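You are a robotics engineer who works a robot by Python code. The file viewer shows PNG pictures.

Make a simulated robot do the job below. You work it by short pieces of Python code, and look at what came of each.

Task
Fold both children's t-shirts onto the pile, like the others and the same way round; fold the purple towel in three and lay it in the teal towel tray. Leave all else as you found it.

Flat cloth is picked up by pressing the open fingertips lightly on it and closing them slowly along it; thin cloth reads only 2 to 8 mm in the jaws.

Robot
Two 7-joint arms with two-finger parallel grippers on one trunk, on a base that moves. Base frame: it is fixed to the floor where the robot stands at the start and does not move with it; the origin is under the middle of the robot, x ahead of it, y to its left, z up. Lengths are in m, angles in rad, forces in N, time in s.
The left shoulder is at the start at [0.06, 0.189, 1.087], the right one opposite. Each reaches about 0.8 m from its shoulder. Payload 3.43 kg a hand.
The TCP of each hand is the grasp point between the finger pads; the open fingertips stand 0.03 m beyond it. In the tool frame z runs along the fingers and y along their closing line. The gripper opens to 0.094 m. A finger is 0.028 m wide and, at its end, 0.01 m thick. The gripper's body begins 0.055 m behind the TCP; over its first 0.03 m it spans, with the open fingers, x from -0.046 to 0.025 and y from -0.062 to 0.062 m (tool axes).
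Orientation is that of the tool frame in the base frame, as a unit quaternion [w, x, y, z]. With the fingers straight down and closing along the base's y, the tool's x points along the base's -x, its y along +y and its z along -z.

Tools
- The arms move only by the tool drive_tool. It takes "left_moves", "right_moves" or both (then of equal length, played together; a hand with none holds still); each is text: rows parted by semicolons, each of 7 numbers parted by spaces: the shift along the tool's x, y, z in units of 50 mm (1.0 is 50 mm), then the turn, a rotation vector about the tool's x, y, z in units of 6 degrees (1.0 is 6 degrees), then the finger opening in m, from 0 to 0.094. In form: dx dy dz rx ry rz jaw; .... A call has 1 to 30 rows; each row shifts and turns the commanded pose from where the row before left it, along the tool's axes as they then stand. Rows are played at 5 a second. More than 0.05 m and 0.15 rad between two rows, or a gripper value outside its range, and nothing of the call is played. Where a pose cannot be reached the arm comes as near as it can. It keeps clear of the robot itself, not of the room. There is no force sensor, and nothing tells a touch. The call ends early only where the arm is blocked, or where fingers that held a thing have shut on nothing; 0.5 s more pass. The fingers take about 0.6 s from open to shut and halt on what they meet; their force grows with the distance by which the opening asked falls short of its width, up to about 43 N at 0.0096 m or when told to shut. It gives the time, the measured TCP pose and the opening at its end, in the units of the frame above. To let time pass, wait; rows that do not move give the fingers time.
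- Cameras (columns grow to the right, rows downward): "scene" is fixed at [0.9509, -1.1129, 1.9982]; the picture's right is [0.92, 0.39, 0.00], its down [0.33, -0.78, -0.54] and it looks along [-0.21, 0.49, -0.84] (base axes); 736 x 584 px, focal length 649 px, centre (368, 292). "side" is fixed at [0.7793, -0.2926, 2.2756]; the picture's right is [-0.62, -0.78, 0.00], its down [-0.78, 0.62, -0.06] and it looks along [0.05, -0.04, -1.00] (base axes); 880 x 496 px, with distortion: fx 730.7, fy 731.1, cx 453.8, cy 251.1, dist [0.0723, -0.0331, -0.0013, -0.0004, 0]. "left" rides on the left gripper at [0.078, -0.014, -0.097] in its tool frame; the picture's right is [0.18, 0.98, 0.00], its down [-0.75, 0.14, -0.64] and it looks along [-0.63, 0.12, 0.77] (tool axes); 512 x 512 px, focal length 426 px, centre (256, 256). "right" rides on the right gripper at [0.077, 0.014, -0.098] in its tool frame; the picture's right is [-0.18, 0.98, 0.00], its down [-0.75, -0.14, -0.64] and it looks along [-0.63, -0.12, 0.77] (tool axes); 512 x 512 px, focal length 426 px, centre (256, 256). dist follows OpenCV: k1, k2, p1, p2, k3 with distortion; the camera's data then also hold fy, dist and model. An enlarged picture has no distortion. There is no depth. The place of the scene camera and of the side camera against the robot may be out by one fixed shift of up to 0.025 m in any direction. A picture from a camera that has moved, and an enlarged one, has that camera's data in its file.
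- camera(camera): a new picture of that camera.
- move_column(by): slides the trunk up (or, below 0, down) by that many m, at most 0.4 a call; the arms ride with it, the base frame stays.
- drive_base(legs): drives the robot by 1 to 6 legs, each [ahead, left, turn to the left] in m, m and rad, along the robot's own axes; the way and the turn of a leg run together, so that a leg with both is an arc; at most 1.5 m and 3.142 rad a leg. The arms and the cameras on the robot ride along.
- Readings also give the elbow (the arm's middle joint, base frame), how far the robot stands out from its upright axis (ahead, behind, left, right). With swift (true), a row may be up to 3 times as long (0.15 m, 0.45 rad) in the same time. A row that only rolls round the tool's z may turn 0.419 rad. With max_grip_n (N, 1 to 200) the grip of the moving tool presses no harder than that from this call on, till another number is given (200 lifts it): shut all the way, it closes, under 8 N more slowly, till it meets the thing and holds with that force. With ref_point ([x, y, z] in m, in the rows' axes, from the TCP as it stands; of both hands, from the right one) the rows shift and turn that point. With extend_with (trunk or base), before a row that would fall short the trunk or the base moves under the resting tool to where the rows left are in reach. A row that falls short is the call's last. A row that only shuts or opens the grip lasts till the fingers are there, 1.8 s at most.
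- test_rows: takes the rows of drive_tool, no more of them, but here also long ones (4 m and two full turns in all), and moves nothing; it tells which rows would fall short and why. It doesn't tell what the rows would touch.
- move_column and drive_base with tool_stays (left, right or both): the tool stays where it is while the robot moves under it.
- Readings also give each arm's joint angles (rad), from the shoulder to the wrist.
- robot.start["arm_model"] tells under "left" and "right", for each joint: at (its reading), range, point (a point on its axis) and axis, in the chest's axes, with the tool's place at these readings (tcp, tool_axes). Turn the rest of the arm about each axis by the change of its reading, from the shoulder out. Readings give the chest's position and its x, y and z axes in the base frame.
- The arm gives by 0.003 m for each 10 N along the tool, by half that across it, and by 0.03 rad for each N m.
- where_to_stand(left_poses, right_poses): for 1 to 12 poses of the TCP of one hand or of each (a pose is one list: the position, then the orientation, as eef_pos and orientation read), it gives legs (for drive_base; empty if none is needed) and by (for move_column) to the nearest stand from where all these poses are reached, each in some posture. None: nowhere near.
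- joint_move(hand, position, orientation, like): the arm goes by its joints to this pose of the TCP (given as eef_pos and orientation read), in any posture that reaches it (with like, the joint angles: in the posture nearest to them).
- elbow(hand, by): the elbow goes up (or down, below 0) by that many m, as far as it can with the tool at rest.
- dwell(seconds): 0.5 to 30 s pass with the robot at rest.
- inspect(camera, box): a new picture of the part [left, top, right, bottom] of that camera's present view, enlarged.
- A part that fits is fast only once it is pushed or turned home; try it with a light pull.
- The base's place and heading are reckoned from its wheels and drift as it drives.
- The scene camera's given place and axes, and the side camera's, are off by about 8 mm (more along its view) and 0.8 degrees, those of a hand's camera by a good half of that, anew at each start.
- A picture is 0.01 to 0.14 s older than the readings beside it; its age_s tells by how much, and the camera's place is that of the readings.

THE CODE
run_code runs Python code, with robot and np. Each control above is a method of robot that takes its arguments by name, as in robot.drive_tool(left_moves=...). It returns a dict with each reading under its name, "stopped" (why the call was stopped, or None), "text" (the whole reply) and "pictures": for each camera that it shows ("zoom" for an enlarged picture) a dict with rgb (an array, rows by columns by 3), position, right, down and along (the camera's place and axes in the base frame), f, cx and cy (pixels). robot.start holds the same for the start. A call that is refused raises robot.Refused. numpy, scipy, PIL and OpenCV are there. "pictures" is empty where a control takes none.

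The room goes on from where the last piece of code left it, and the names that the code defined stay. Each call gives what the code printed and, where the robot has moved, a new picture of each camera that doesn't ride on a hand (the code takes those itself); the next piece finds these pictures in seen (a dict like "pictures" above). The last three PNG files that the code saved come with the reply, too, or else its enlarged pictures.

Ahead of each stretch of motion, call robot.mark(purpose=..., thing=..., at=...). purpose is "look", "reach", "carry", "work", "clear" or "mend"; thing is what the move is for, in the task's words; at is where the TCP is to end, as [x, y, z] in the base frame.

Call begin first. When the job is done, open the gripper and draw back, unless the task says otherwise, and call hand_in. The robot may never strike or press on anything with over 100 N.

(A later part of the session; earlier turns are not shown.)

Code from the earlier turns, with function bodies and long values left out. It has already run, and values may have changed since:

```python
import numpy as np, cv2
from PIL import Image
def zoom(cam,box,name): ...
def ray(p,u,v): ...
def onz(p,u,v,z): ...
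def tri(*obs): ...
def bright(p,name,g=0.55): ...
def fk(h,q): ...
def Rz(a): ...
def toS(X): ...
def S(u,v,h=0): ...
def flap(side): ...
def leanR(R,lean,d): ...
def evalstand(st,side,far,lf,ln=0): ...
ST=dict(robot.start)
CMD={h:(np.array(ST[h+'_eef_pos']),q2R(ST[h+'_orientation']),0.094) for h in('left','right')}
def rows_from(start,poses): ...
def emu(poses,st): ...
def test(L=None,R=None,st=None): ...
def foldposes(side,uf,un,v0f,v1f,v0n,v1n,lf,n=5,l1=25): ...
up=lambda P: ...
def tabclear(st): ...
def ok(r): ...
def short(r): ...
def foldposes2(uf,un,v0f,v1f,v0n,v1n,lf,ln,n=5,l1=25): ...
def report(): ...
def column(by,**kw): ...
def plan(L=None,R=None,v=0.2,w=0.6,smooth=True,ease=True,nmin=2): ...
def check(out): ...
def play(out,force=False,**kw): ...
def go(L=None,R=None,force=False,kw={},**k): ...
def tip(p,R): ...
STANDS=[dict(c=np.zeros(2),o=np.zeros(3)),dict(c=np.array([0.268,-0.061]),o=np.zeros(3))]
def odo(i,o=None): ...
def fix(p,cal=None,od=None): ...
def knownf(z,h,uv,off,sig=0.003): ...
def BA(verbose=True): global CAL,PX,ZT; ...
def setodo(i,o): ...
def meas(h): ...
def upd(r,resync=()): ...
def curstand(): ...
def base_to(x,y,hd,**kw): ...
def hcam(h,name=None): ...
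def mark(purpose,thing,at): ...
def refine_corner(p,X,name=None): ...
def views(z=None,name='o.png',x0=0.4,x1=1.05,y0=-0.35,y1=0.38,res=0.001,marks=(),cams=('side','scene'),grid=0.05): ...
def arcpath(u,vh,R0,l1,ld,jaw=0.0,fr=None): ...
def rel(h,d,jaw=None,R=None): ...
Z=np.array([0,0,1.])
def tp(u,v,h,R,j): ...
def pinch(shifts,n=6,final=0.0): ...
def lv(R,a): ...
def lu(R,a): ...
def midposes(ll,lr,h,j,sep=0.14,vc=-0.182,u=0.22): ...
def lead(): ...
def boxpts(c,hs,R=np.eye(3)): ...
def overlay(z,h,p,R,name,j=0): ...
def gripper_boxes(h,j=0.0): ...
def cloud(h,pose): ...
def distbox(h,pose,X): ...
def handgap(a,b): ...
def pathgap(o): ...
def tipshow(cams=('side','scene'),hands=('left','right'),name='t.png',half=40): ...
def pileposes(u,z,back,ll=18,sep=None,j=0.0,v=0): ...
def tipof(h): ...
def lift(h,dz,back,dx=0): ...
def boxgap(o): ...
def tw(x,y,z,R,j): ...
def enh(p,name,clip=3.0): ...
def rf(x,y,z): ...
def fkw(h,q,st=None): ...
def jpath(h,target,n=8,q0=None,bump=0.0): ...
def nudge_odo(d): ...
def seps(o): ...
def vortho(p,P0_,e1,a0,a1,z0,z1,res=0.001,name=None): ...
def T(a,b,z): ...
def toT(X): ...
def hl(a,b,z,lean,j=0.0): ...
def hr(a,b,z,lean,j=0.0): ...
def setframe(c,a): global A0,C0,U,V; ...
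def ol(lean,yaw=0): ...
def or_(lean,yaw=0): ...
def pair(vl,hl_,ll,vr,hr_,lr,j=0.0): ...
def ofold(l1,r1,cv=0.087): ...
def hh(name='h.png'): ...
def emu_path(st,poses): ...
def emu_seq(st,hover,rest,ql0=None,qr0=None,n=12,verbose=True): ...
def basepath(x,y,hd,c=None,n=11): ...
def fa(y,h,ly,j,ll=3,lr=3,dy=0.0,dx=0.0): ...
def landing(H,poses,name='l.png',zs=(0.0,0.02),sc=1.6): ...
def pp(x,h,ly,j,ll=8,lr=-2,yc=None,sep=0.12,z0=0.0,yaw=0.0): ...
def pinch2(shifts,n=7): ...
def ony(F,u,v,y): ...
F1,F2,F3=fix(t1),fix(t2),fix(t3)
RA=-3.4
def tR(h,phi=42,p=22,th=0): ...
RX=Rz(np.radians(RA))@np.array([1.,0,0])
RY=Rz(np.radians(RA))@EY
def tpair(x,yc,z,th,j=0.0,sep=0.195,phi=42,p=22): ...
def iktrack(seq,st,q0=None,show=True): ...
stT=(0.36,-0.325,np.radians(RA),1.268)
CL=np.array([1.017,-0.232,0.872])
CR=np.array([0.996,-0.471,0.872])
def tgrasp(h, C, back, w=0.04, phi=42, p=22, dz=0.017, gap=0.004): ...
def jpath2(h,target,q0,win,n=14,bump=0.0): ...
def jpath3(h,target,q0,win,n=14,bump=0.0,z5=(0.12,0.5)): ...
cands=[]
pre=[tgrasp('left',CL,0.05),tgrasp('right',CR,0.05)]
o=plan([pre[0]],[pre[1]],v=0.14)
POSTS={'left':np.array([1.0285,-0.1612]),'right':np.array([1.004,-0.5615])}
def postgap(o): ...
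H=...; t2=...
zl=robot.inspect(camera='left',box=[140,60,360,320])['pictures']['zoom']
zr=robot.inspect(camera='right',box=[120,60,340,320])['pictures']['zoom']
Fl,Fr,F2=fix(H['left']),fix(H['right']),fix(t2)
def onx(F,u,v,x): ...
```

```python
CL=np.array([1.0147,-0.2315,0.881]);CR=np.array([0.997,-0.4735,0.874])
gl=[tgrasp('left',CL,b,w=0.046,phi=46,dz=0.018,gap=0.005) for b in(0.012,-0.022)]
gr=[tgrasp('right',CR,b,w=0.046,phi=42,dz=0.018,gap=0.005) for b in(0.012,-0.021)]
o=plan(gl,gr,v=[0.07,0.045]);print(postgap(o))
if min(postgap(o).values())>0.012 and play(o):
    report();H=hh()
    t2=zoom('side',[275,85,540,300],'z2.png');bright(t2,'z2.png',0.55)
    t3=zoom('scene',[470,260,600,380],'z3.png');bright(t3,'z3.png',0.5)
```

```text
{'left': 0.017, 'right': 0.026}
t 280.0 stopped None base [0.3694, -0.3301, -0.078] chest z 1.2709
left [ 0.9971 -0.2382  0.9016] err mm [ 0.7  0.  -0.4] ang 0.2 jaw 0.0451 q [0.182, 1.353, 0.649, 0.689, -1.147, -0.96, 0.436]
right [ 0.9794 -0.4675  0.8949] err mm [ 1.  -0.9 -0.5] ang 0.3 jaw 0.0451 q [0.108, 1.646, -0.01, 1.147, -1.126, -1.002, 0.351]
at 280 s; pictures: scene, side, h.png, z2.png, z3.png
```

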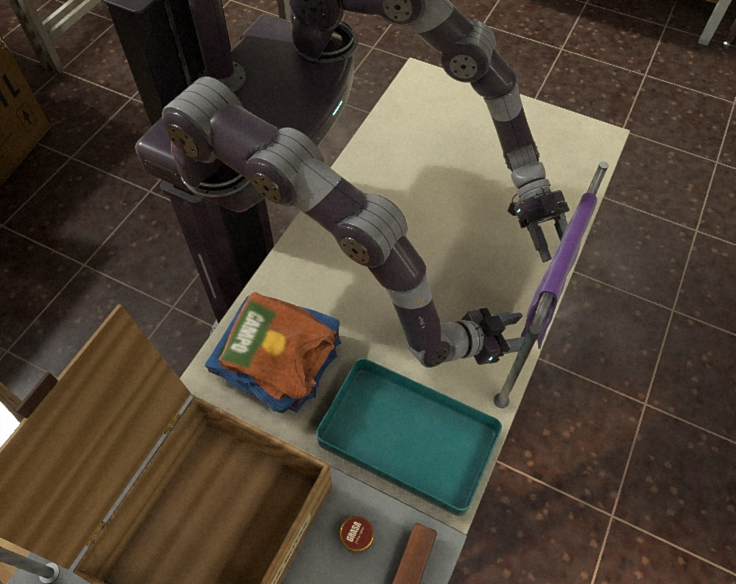

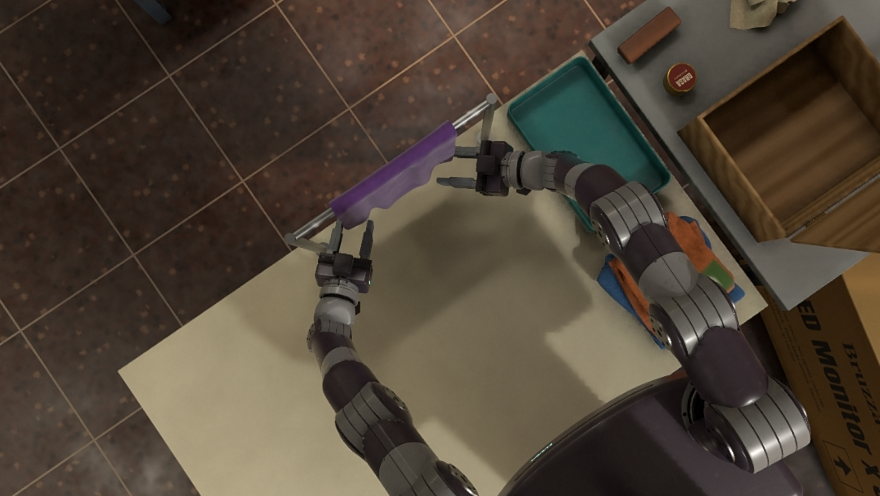

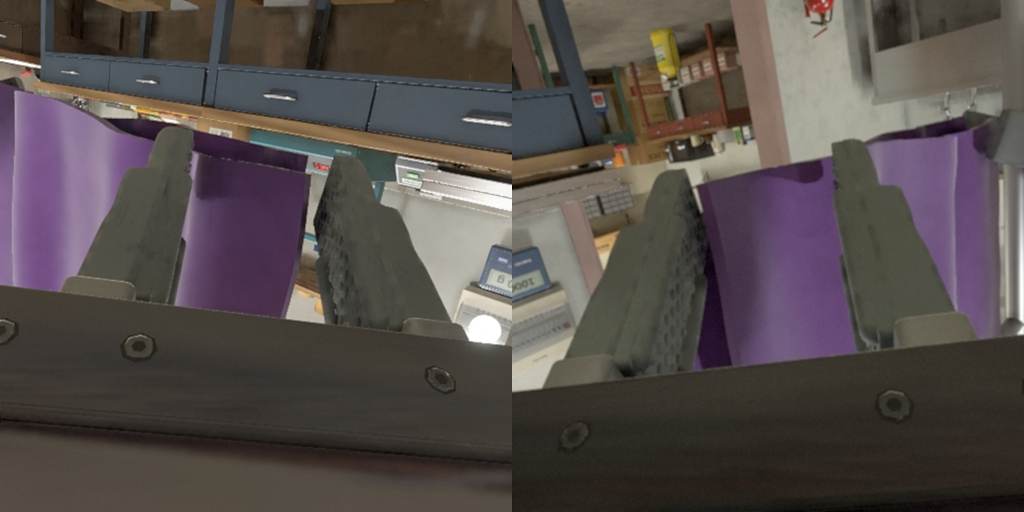

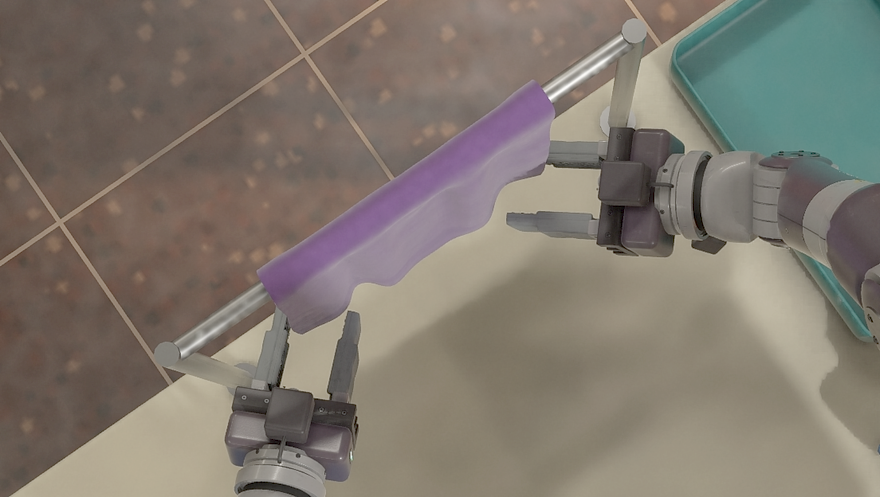

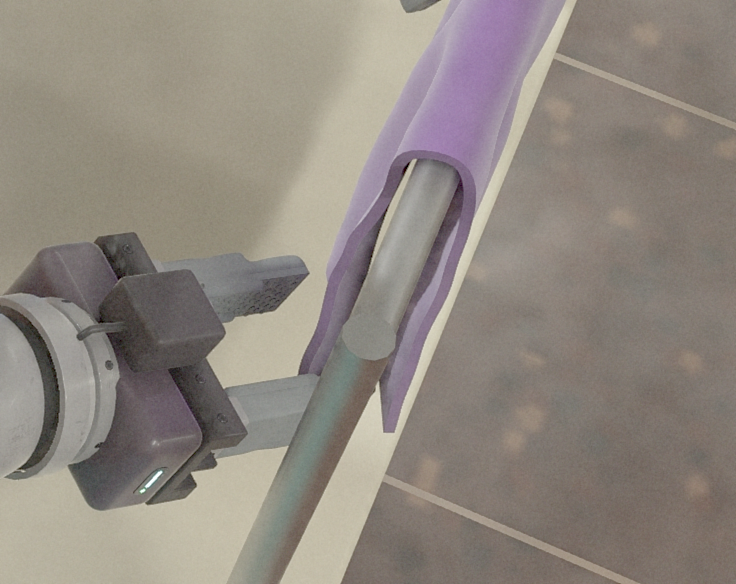

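```python
pinch2({h:0.004*CMD[h][1][:,2]+np.array([0,0,0.002]) for h in('left','right')},n=6)
report();H=hh()
t2=zoom('side',[275,85,540,300],'z2.png');bright(t2,'z2.png',0.55)
t3=zoom('scene',[470,200,620,380],'z3.png');bright(t3,'z3.png',0.5)
print(tipof('left'),tipof('right'))
```

```text
t 296.8 stopped None base [0.3694, -0.3301, -0.078] chest z 1.2709
left [ 1.     -0.2405  0.902 ] err mm [ 1.1  0.5 -0.5] ang 0.3 jaw 0.007 q [0.175, 1.358, 0.639, 0.686, -1.148, -0.949, 0.452]
right [ 0.9819 -0.4648  0.8948] err mm [ 0.8 -0.9 -1.1] ang 0.2 jaw 0.007 q [0.101, 1.653, -0.014, 1.133, -1.122, -1.0, 0.358]
[ 1.0178 -0.2614  0.8913] [ 1.0009 -0.4444  0.8846]
at 297 s; pictures: scene, side, h.png, z2.png, z3.png
```

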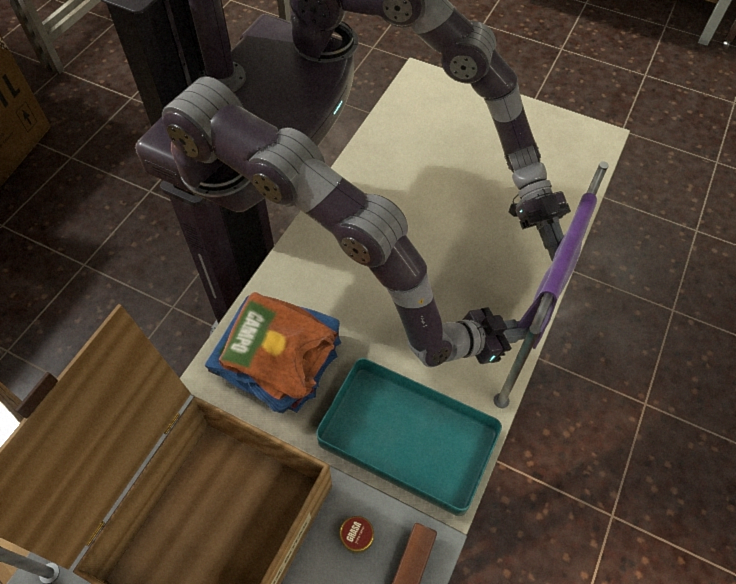

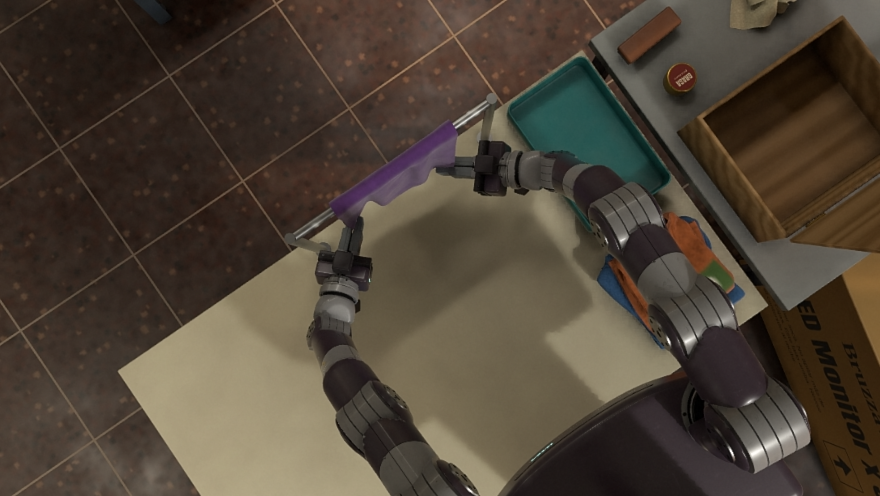

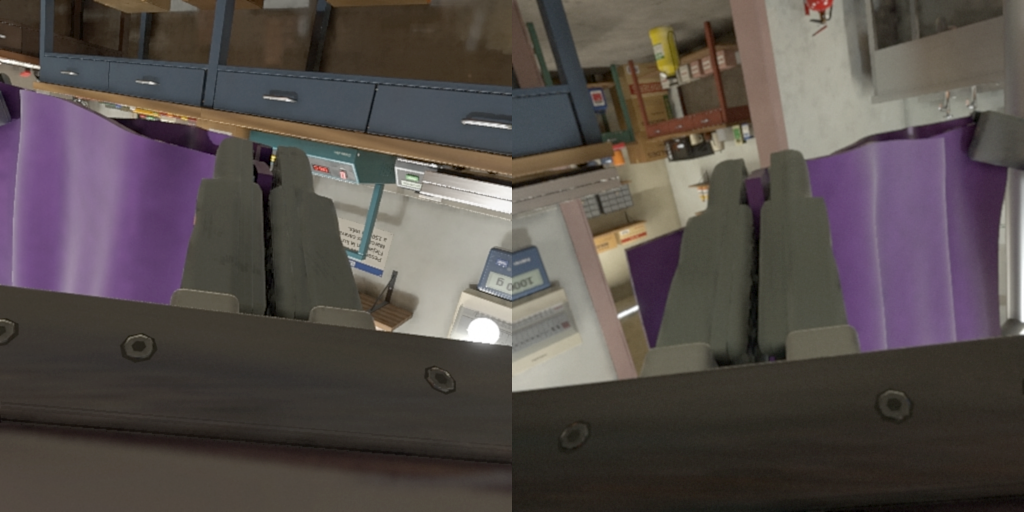

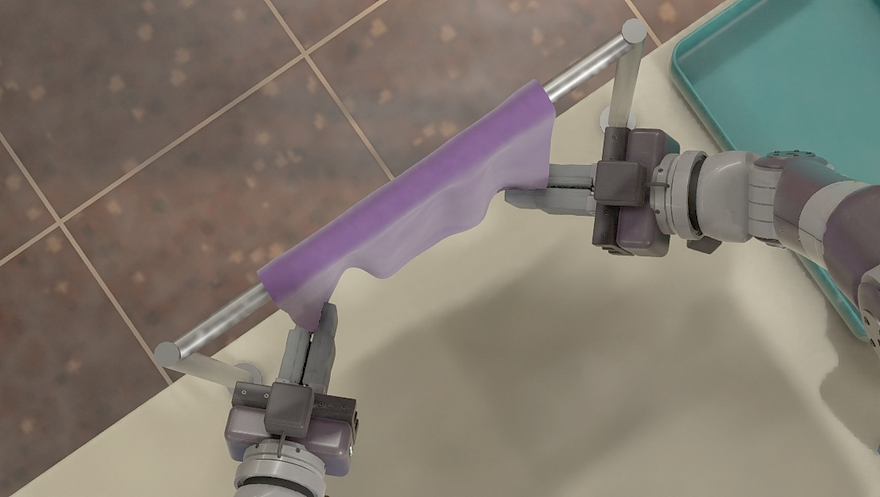

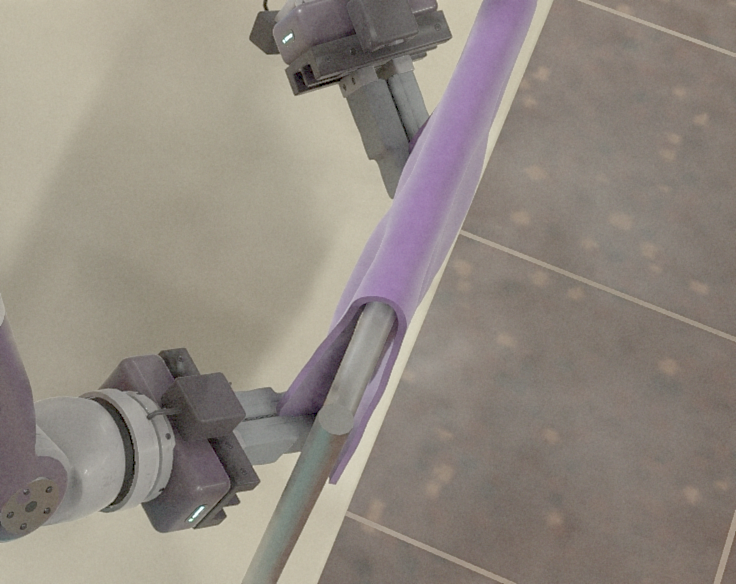

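```python
def tpair(x,yc,z,th,j=0.0,sep=0.197,phi=44,p=22):
    out=[]
    for h,s in(('left',1),('right',-1)):
        R=tR(h,phi,p,th);out.append((tip(np.array([x,yc,z])+s*sep/2*RY,R),R,j))
    return out
pull=[tpair(0.955,-0.350,0.905,3,sep=0.188),tpair(0.885,-0.346,0.98,10,sep=0.194),tpair(0.845,-0.344,1.10,16),tpair(0.82,-0.342,1.23,20),tpair(0.775,-0.34,1.33,24),tpair(0.72,-0.336,1.36,28)]
o=plan([p[0] for p in pull],[p[1] for p in pull],v=[0.12,0.16,0.18,0.16,0.12,0.1]);print(len(o['left']),postgap(o),short(check(o)))
mark('carry','purple towel off the rail onto the table',pull[-1][1][0])
if play(o):
    report();H=hh()
```

```text
23 {'left': 0.025, 'right': 0.034} OK
t 302.0 stopped None base [0.3694, -0.3301, -0.078] chest z 1.2713
left [ 0.7157 -0.2173  1.3791] err mm [ 0.5 -0.3  0.1] ang 0.3 jaw 0.0036 q [0.391, -0.136, -0.201, 2.337, -2.173, -1.192, 1.765]
right [ 0.7012 -0.4542  1.3786] err mm [-0.  -0.6 -0.4] ang 0.2 jaw 0.007 q [0.23, -0.169, -0.168, 2.334, -2.15, -1.086, 1.845]
at 303 s; pictures: scene, side, h.png
```

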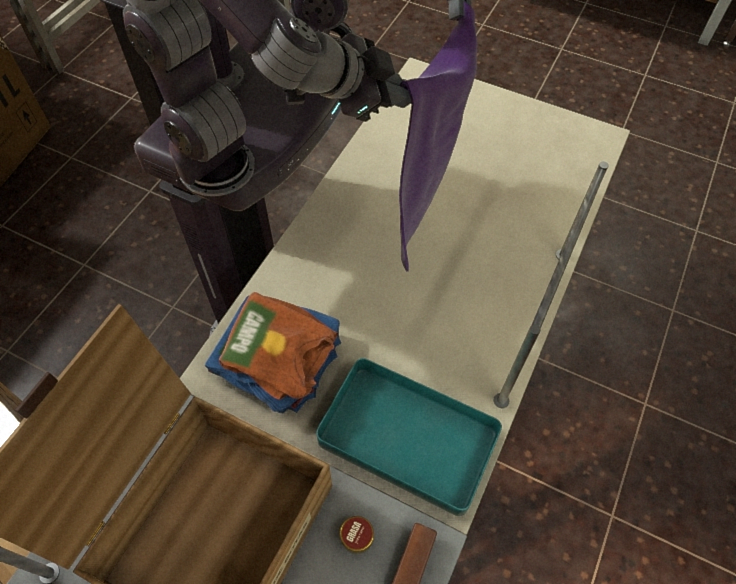

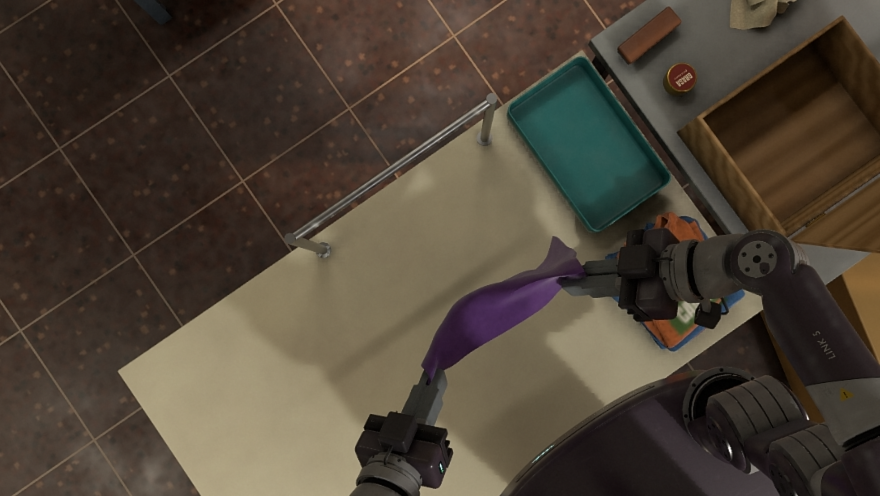

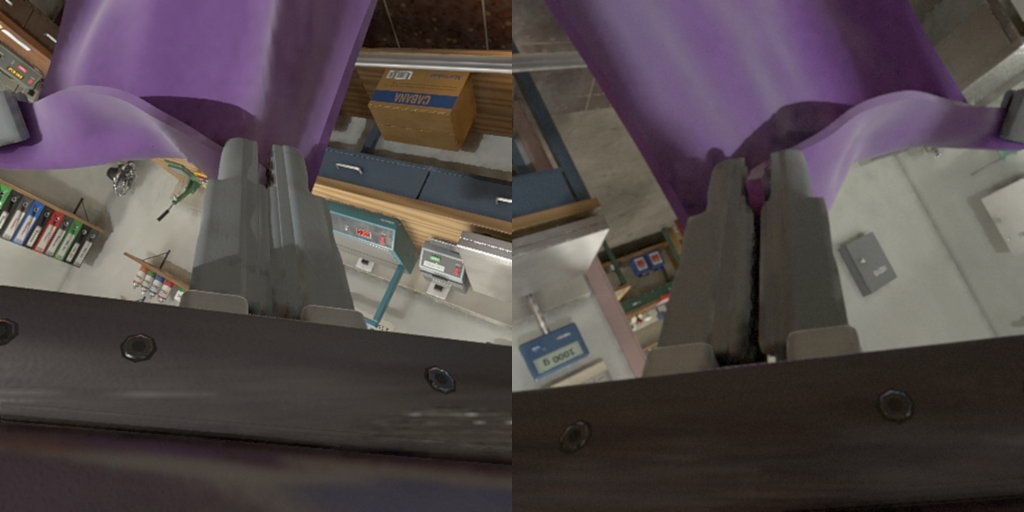

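```python
a=robot.inspect(camera='left',box=[180,90,340,250])['pictures']['zoom'];b=robot.inspect(camera='right',box=[170,100,330,260])['pictures']['zoom']
Image.fromarray(np.hstack([(255*(p['rgb']/255.)**0.55).astype(np.uint8) for p in(a,b)])).save('z3.png')
t2=zoom('side',[390,220,640,420],'z2.png');bright(t2,'z2.png',0.55)
t1=zoom('scene',[330,0,560,290],'z1.png');bright(t1,'z1.png',0.55)
```

```text
at 308 s; pictures: z3.png, z2.png, z1.png
```

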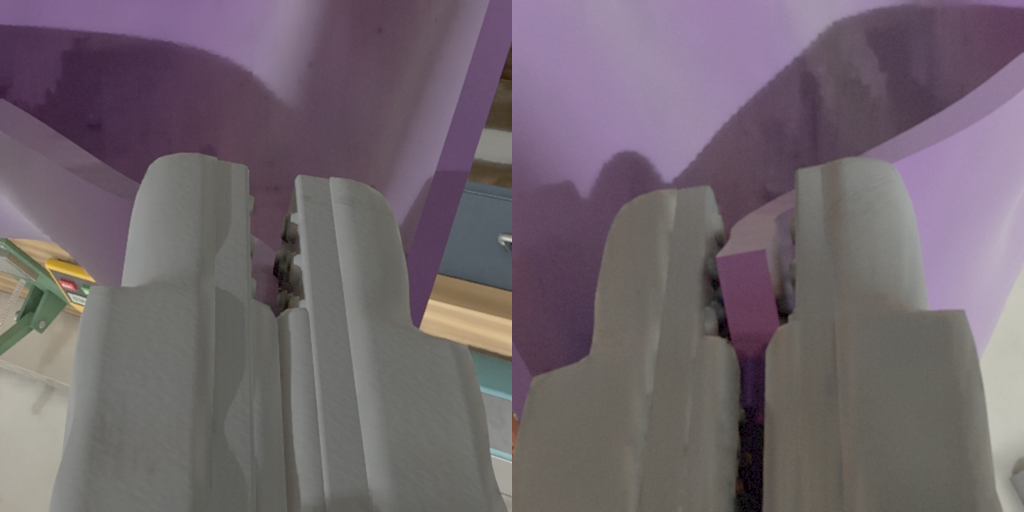

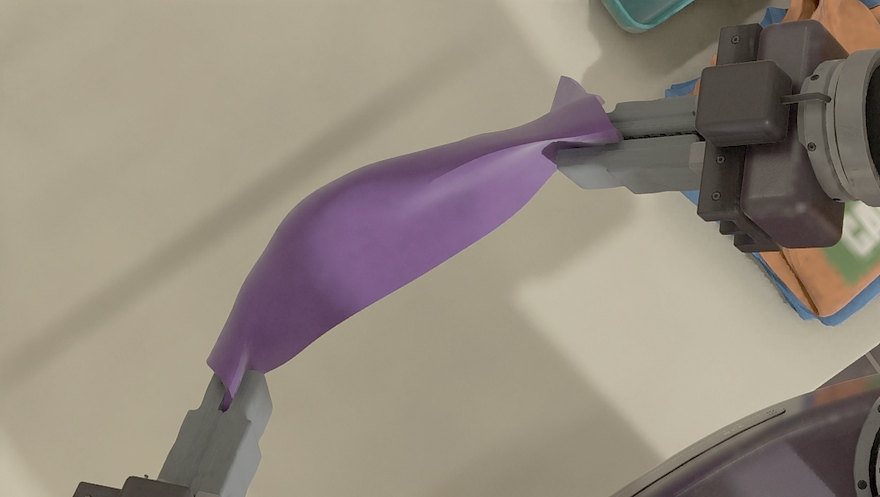

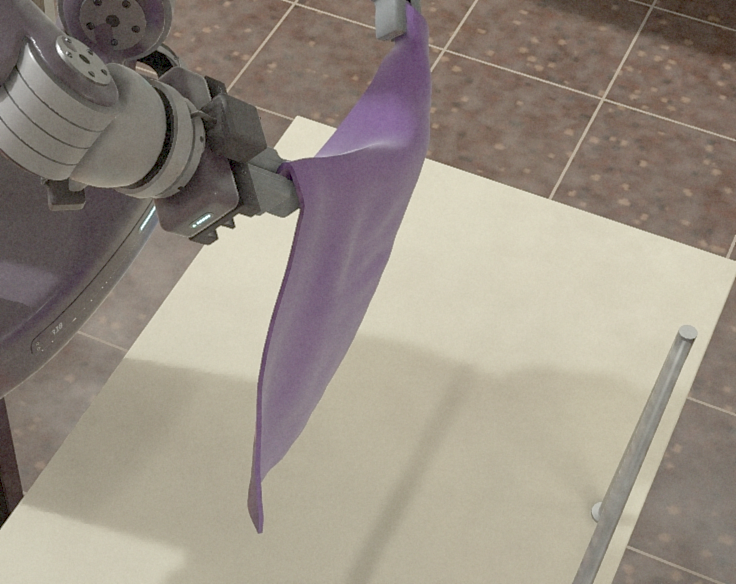

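```python
F1,F2=fix(t1),fix(t2)
print('bottom right',tri((F1,260,531),(F2,563,76)))
print(tipof('left'),tipof('right'))
base_to(0.28,-0.29,RA);report()
print(tipof('left'),tipof('right'));H=hh()
```

```text
bottom right (array([ 0.7327, -0.5046,  1.0332]), [0.0006156773693093038, 0.0006156773693093574])
[ 0.7258 -0.2377  1.36  ] [ 0.7142 -0.4343  1.36  ]
t 310.8 stopped None base [0.29, -0.2891, -0.07] chest z 1.2715
left [ 0.6304 -0.1721  1.3789] err mm [0. 0. 0.] ang 0.0 jaw 0.0036 q [0.389, -0.138, -0.201, 2.339, -2.173, -1.183, 1.772]
right [ 0.6183 -0.4091  1.379 ] err mm [0. 0. 0.] ang 0.0 jaw 0.007 q [0.23, -0.169, -0.168, 2.335, -2.15, -1.086, 1.843]
[ 0.6414 -0.1926  1.3599] [ 0.6311 -0.3898  1.36  ]
at 311 s; pictures: scene, side, h.png
```

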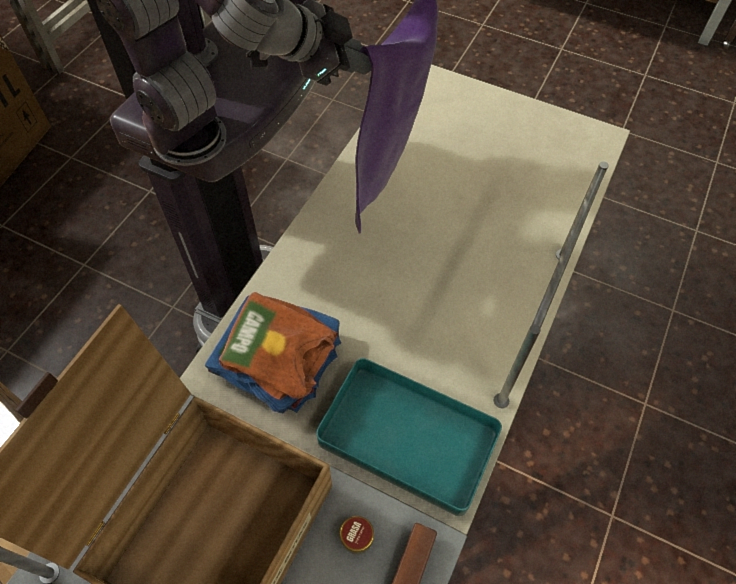

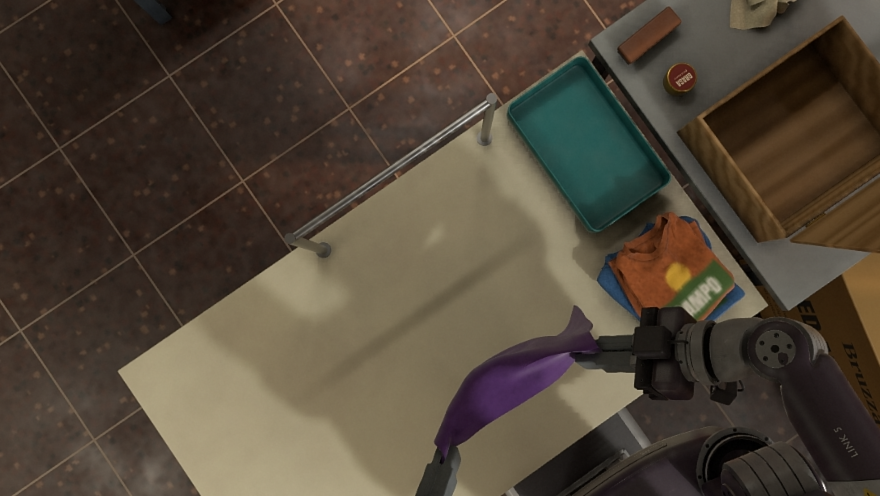

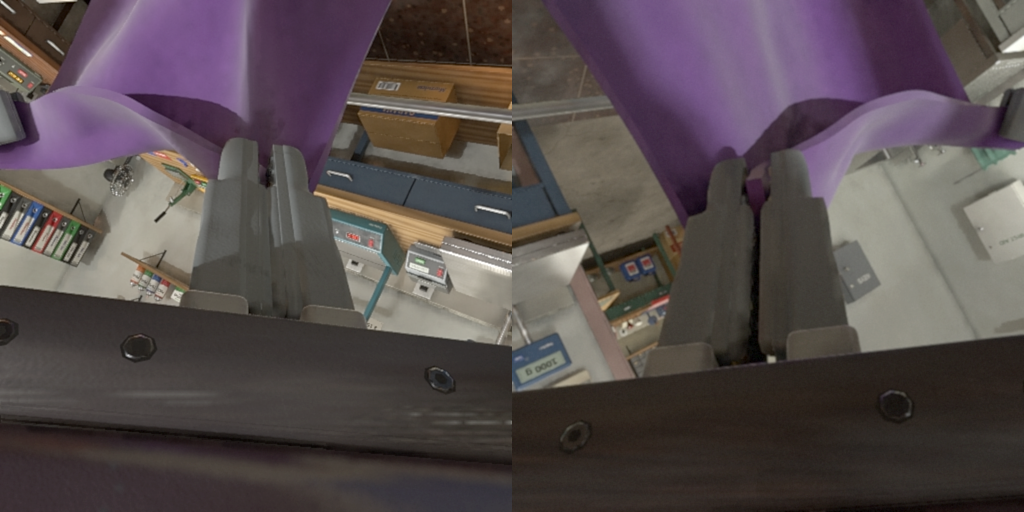

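```python
def tpair2(x,yc,z,th,dzl=0.0,dxl=0.0,**k):
    a,b=tpair(x,yc,z,th,**k)
    return [(a[0]+dzl/2*Z+dxl/2*RX,a[1],a[2]),(b[0]-dzl/2*Z-dxl/2*RX,b[1],b[2])]
for x in(0.58,0.60,0.62):
    s=[tpair2(0.62,-0.288,1.27,38,0.01),tpair2(x,-0.285,1.175,48,0.018),tpair2(x+0.04,-0.285,1.10,55,0.018)]
    print(x,short(test([p[0] for p in s],[p[1] for p in s])))
```

```text
0.58 OK
0.6 OK
0.62 OK
at 316 s; pictures: scene, side
```

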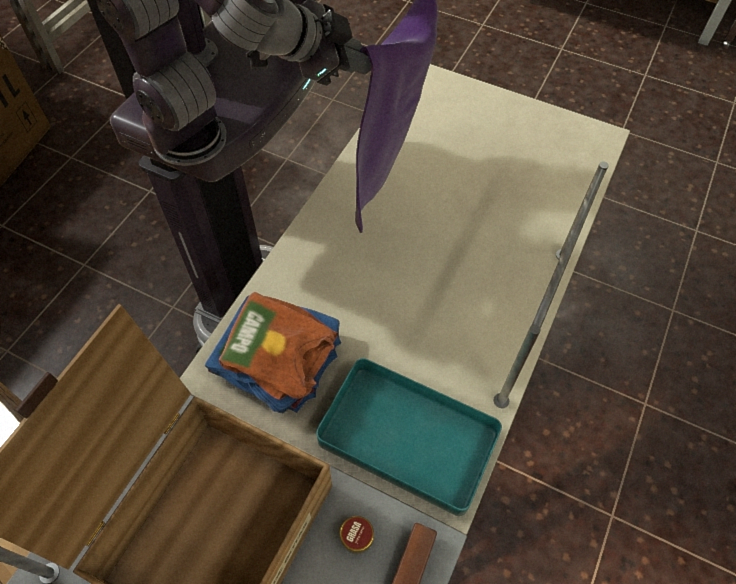

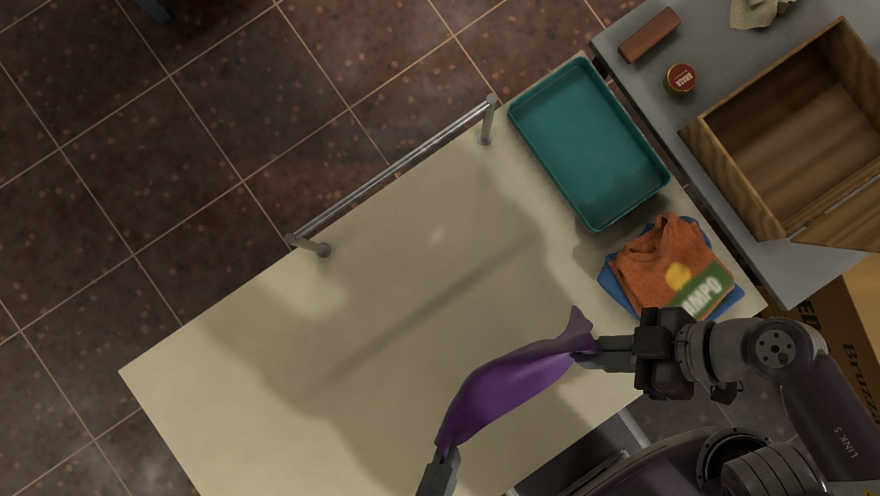

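```python
s=[tpair2(0.605,-0.284,1.27,38,0.01),tpair2(0.585,-0.278,1.165,48,0.018)]
if go([p[0] for p in s],[p[1] for p in s],v=0.15):
    report();H=hh()
    t2=zoom('side',[400,270,650,496],'z2.png');bright(t2,'z2.png',0.55)
    t1=zoom('scene',[270,60,500,320],'z1.png');bright(t1,'z1.png',0.55)
```

```text
t 319.5 stopped None base [0.2903, -0.2892, -0.07] chest z 1.2678
left [ 0.5895 -0.1606  1.1949] err mm [ 2.  -1.2 -1. ] ang 0.3 jaw 0.0036 q [0.426, 0.113, 0.086, 2.501, -2.143, -0.929, 1.442]
right [ 0.5757 -0.3968  1.1766] err mm [ 2.3 -0.8 -1.3] ang 0.1 jaw 0.007 q [0.178, 0.093, 0.18, 2.525, -1.878, -0.801, 1.386]
at 321 s; pictures: scene, side, h.png, z2.png, z1.png
```

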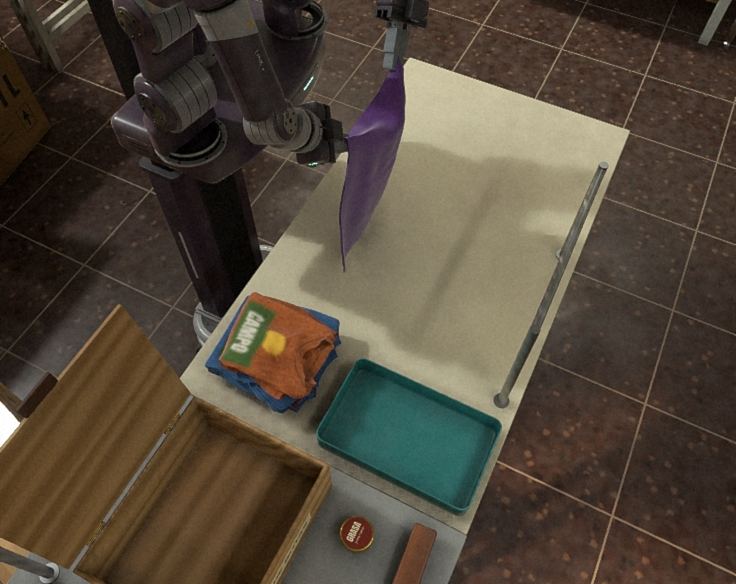

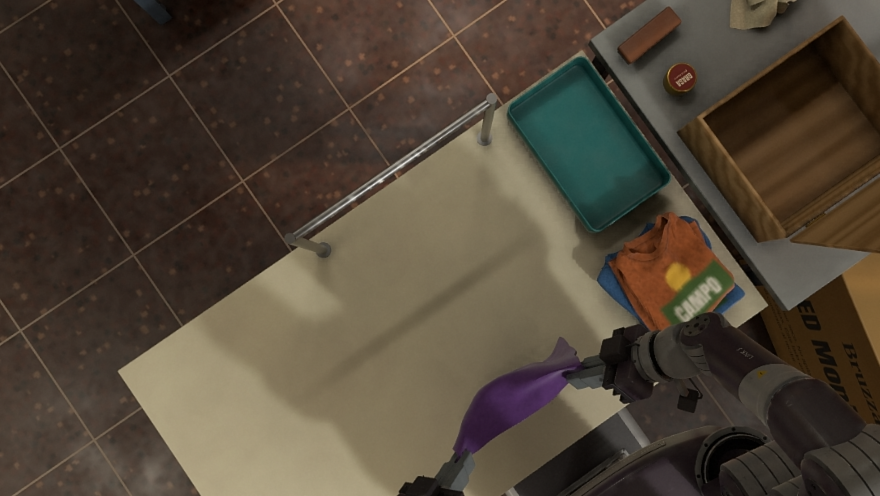

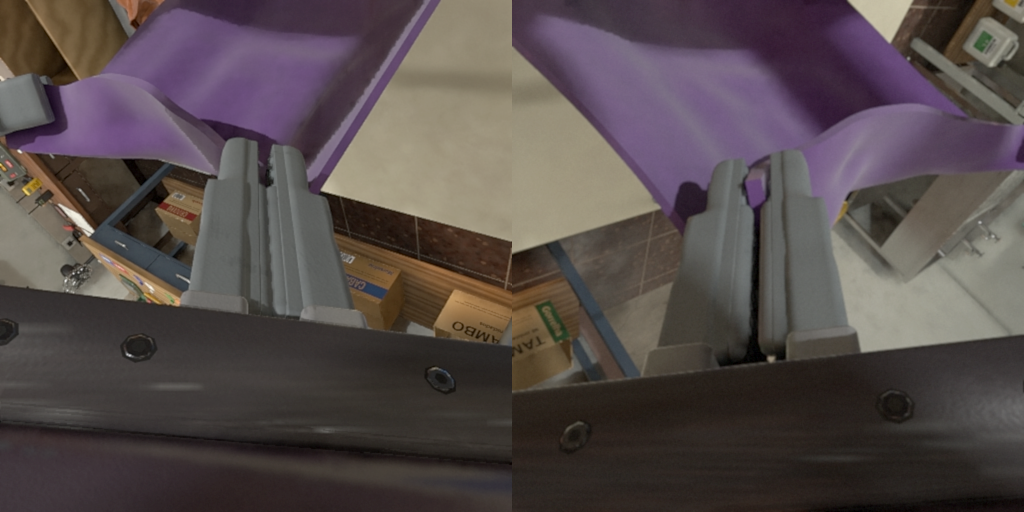

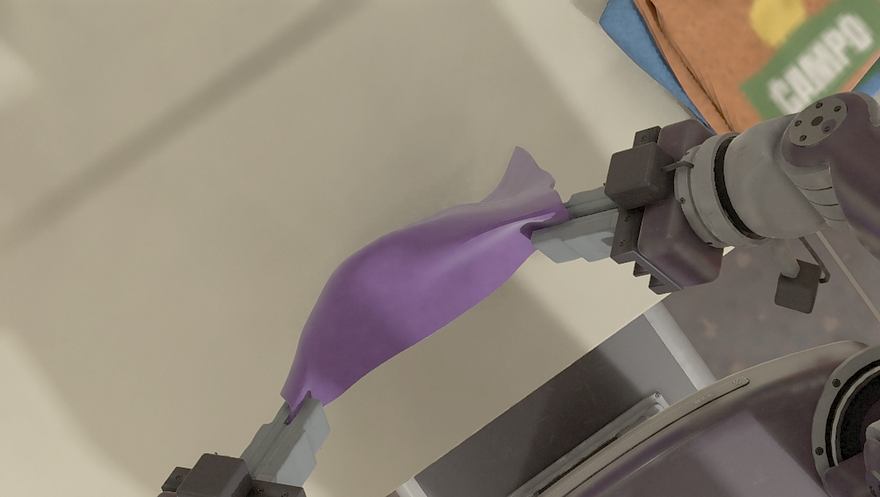

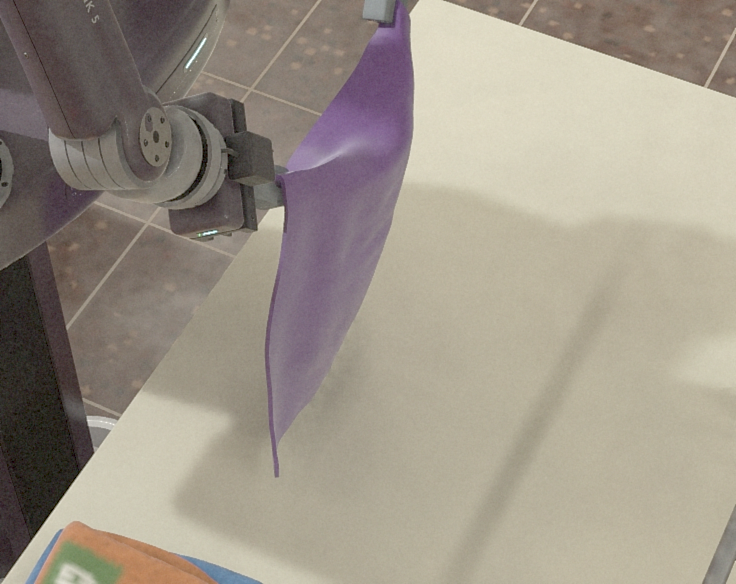

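```python
F1,F2=fix(t1),fix(t2)
print('bottom right',tri((F1,277,476),(F2,518,147)))
print(tipof('left'),tipof('right'))
print('right edge pts',tri((F1,268,350),(F2,556,186)))
for uv in((280,445),(315,395),(335,355),(365,290)):print(uv,np.round(onz(F1,*uv,0.815),3),np.round(onz(F1,*uv,0.79),3))
```

```text
bottom right (array([ 0.5975, -0.4254,  0.818 ]), [0.0006159226428504491, 0.0006159226428505897])
[ 0.5908 -0.1797  1.174 ] [ 0.5792 -0.3763  1.156 ]
right edge pts (array([ 0.5833, -0.4141,  0.9948]), [0.004555632784778576, 0.004555632784778292])
(280, 445) [ 0.583 -0.389  0.815] [ 0.576 -0.373  0.79 ]
(315, 395) [ 0.59  -0.318  0.815] [ 0.583 -0.301  0.79 ]
(335, 355) [ 0.589 -0.263  0.815] [ 0.581 -0.245  0.79 ]
(365, 290) [ 0.584 -0.169  0.815] [ 0.576 -0.149  0.79 ]
at 321 s; pictures: none, as the robot has not moved
```

```python
YC=-0.281
def ty(x): return YC+(x-0.585)*np.tan(np.radians(RA))
lay=[tpair2(0.605,ty(0.605),1.135,50,0.018),tpair2(0.655,ty(0.655),1.098,53,0.016,0.003),tpair2(0.73,ty(0.73),1.03,57,0.014,0.006),tpair2(0.80,ty(0.80),0.96,60,0.012,0.008)]
o=plan([p[0] for p in lay],[p[1] for p in lay],v=[0.08,0.1,0.12,0.1]);print(short(check(o)))
mark('work','purple towel: lay out and fold the first third',lay[-1][1][0])
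if play(o):
    report();H=hh()
    P=views(z=0.785,x0=0.50,x1=1.0,y0=-0.55,y1=-0.02,res=0.0008)
```

```text
OK
t 324.4 stopped None base [0.2903, -0.2892, -0.07] chest z 1.2638
left [ 0.8129 -0.1769  0.9868] err mm [ 1.8 -1.1 -1.6] ang 0.3 jaw 0.0036 q [0.197, 1.136, 0.066, 1.403, -2.217, -0.962, 1.864]
right [ 0.7913 -0.4122  0.9753] err mm [ 2.2 -0.3 -1.1] ang 0.2 jaw 0.007 q [0.089, 1.168, 0.007, 1.501, -2.096, -0.878, 1.82]
at 325 s; pictures: scene, side, h.png, o.png
```

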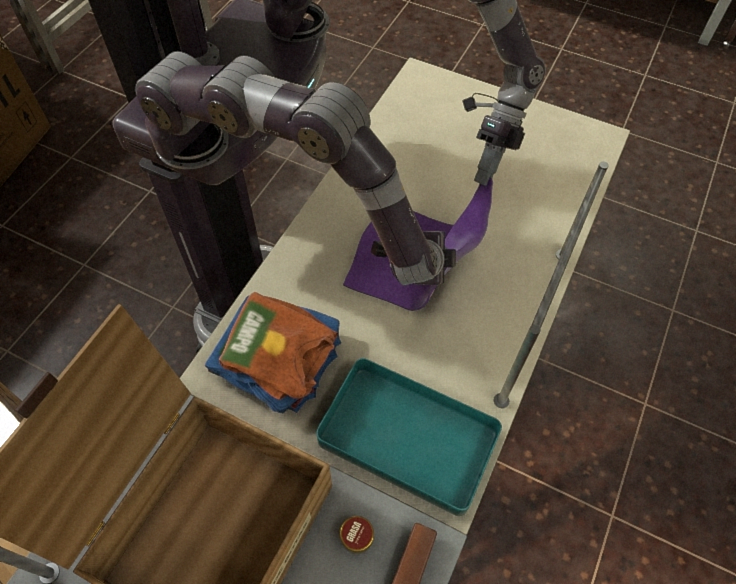

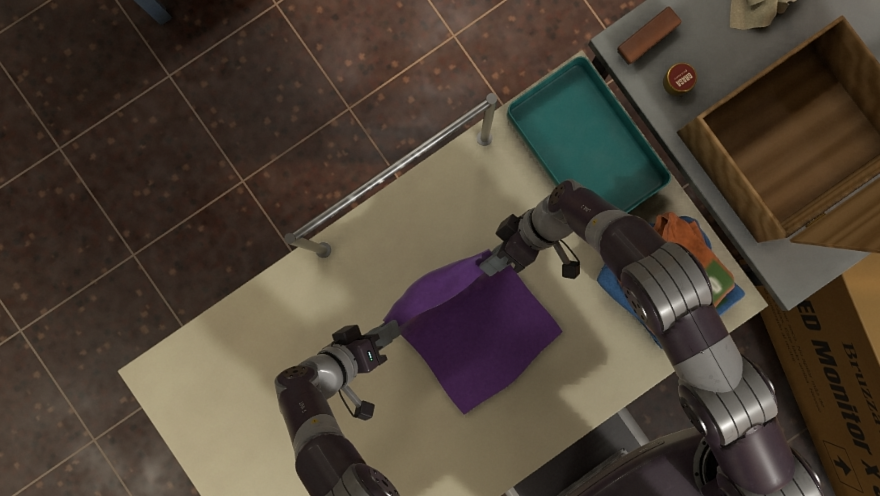

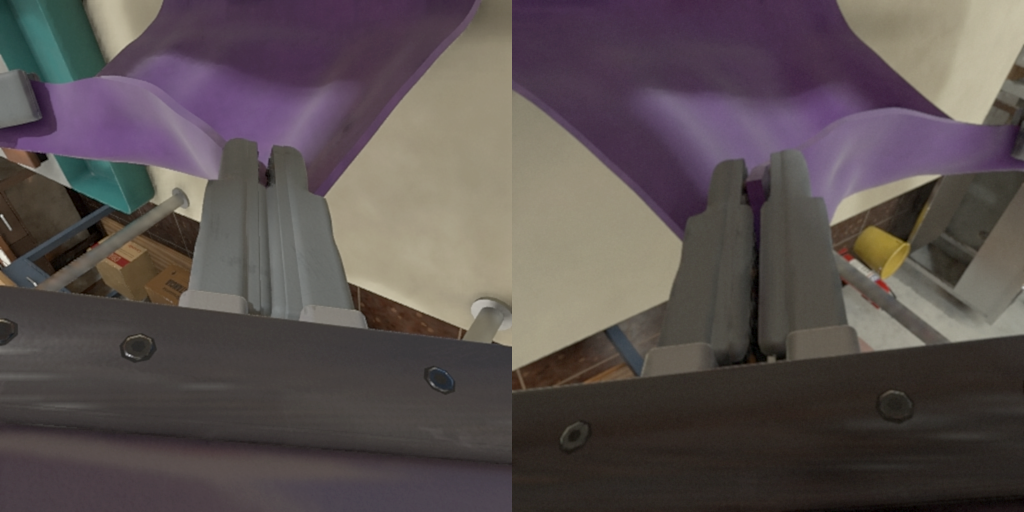

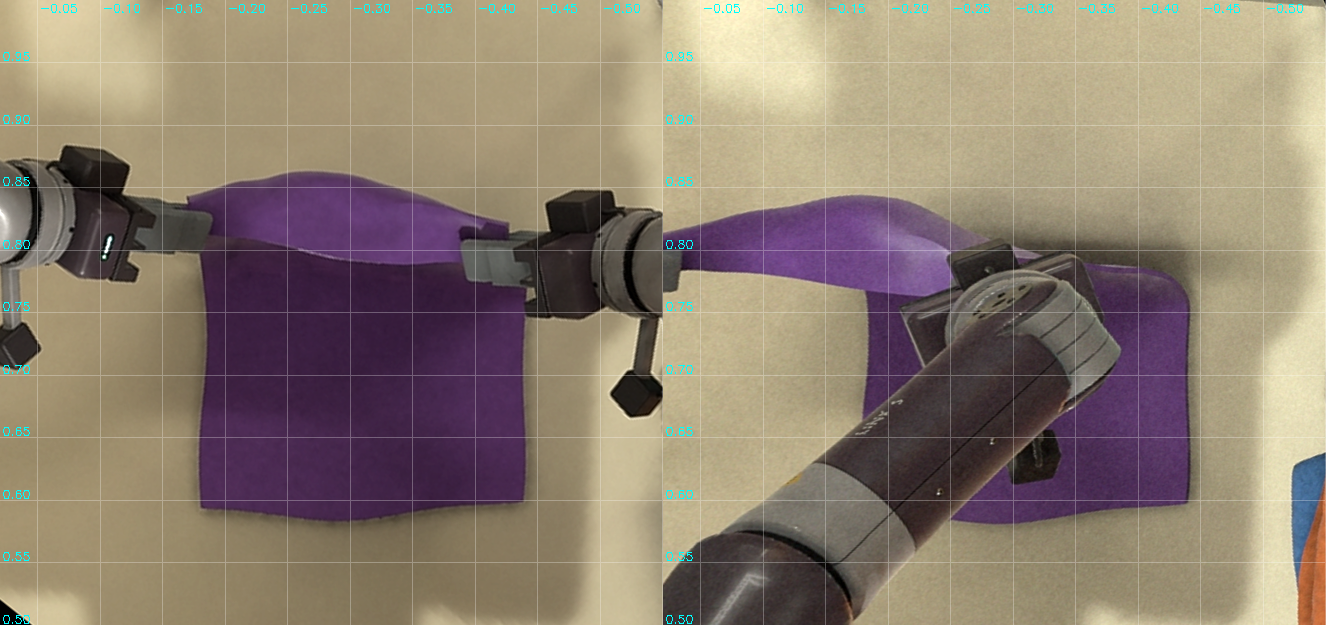

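```python
def tw2(xl,xr,zl,zr,th,yl=-0.196,yr=-0.404,j=0.0,phi=44,a=3.4):
    out=[]
    for h,x,y,z in(('left',xl,yl,zl),('right',xr,yr,zr)):
        R=Rz(np.radians(a))@tR(h,phi,22,th);out.append(tw(x,y,z,R,j))
    return out
f1=[tw2(0.842,0.834,0.918,0.91,63,yl=-0.197,yr=-0.399,a=1.5),tw2(0.840,0.837,0.878,0.874,66,yl=-0.197,yr=-0.403,a=3),tw2(0.80,0.80,0.842,0.84,70,yl=-0.197,yr=-0.406),tw2(0.756,0.757,0.812,0.812,73,yl=-0.197,yr=-0.407)]
o=plan([p[0] for p in f1],[p[1] for p in f1],v=[0.1,0.08,0.08,0.07]);print(short(check(o)),{h:round(min(cloud(h,p)[:,2].min() for p in o[h]),3) for h in o})
if play(o):
    report();H=hh()
    P=views(z=0.79,x0=0.50,x1=1.0,y0=-0.55,y1=-0.02,res=0.0008)
```

```text
OK {'left': np.float64(0.801), 'right': np.float64(0.801)}
t 328.3 stopped None base [0.2903, -0.2892, -0.07] chest z 1.2638
left [ 0.7628 -0.1784  0.8324] err mm [ 1.7 -1.4 -1.4] ang 0.3 jaw 0.0036 q [0.199, 1.552, 0.098, 1.1, -2.257, -0.962, 1.984]
right [ 0.7643 -0.4271  0.8325] err mm [ 2.2 -0.1 -1.3] ang 0.2 jaw 0.0067 q [0.113, 1.67, -0.026, 0.988, -2.332, -1.049, 2.072]
at 328 s; pictures: scene, side, h.png, o.png
```

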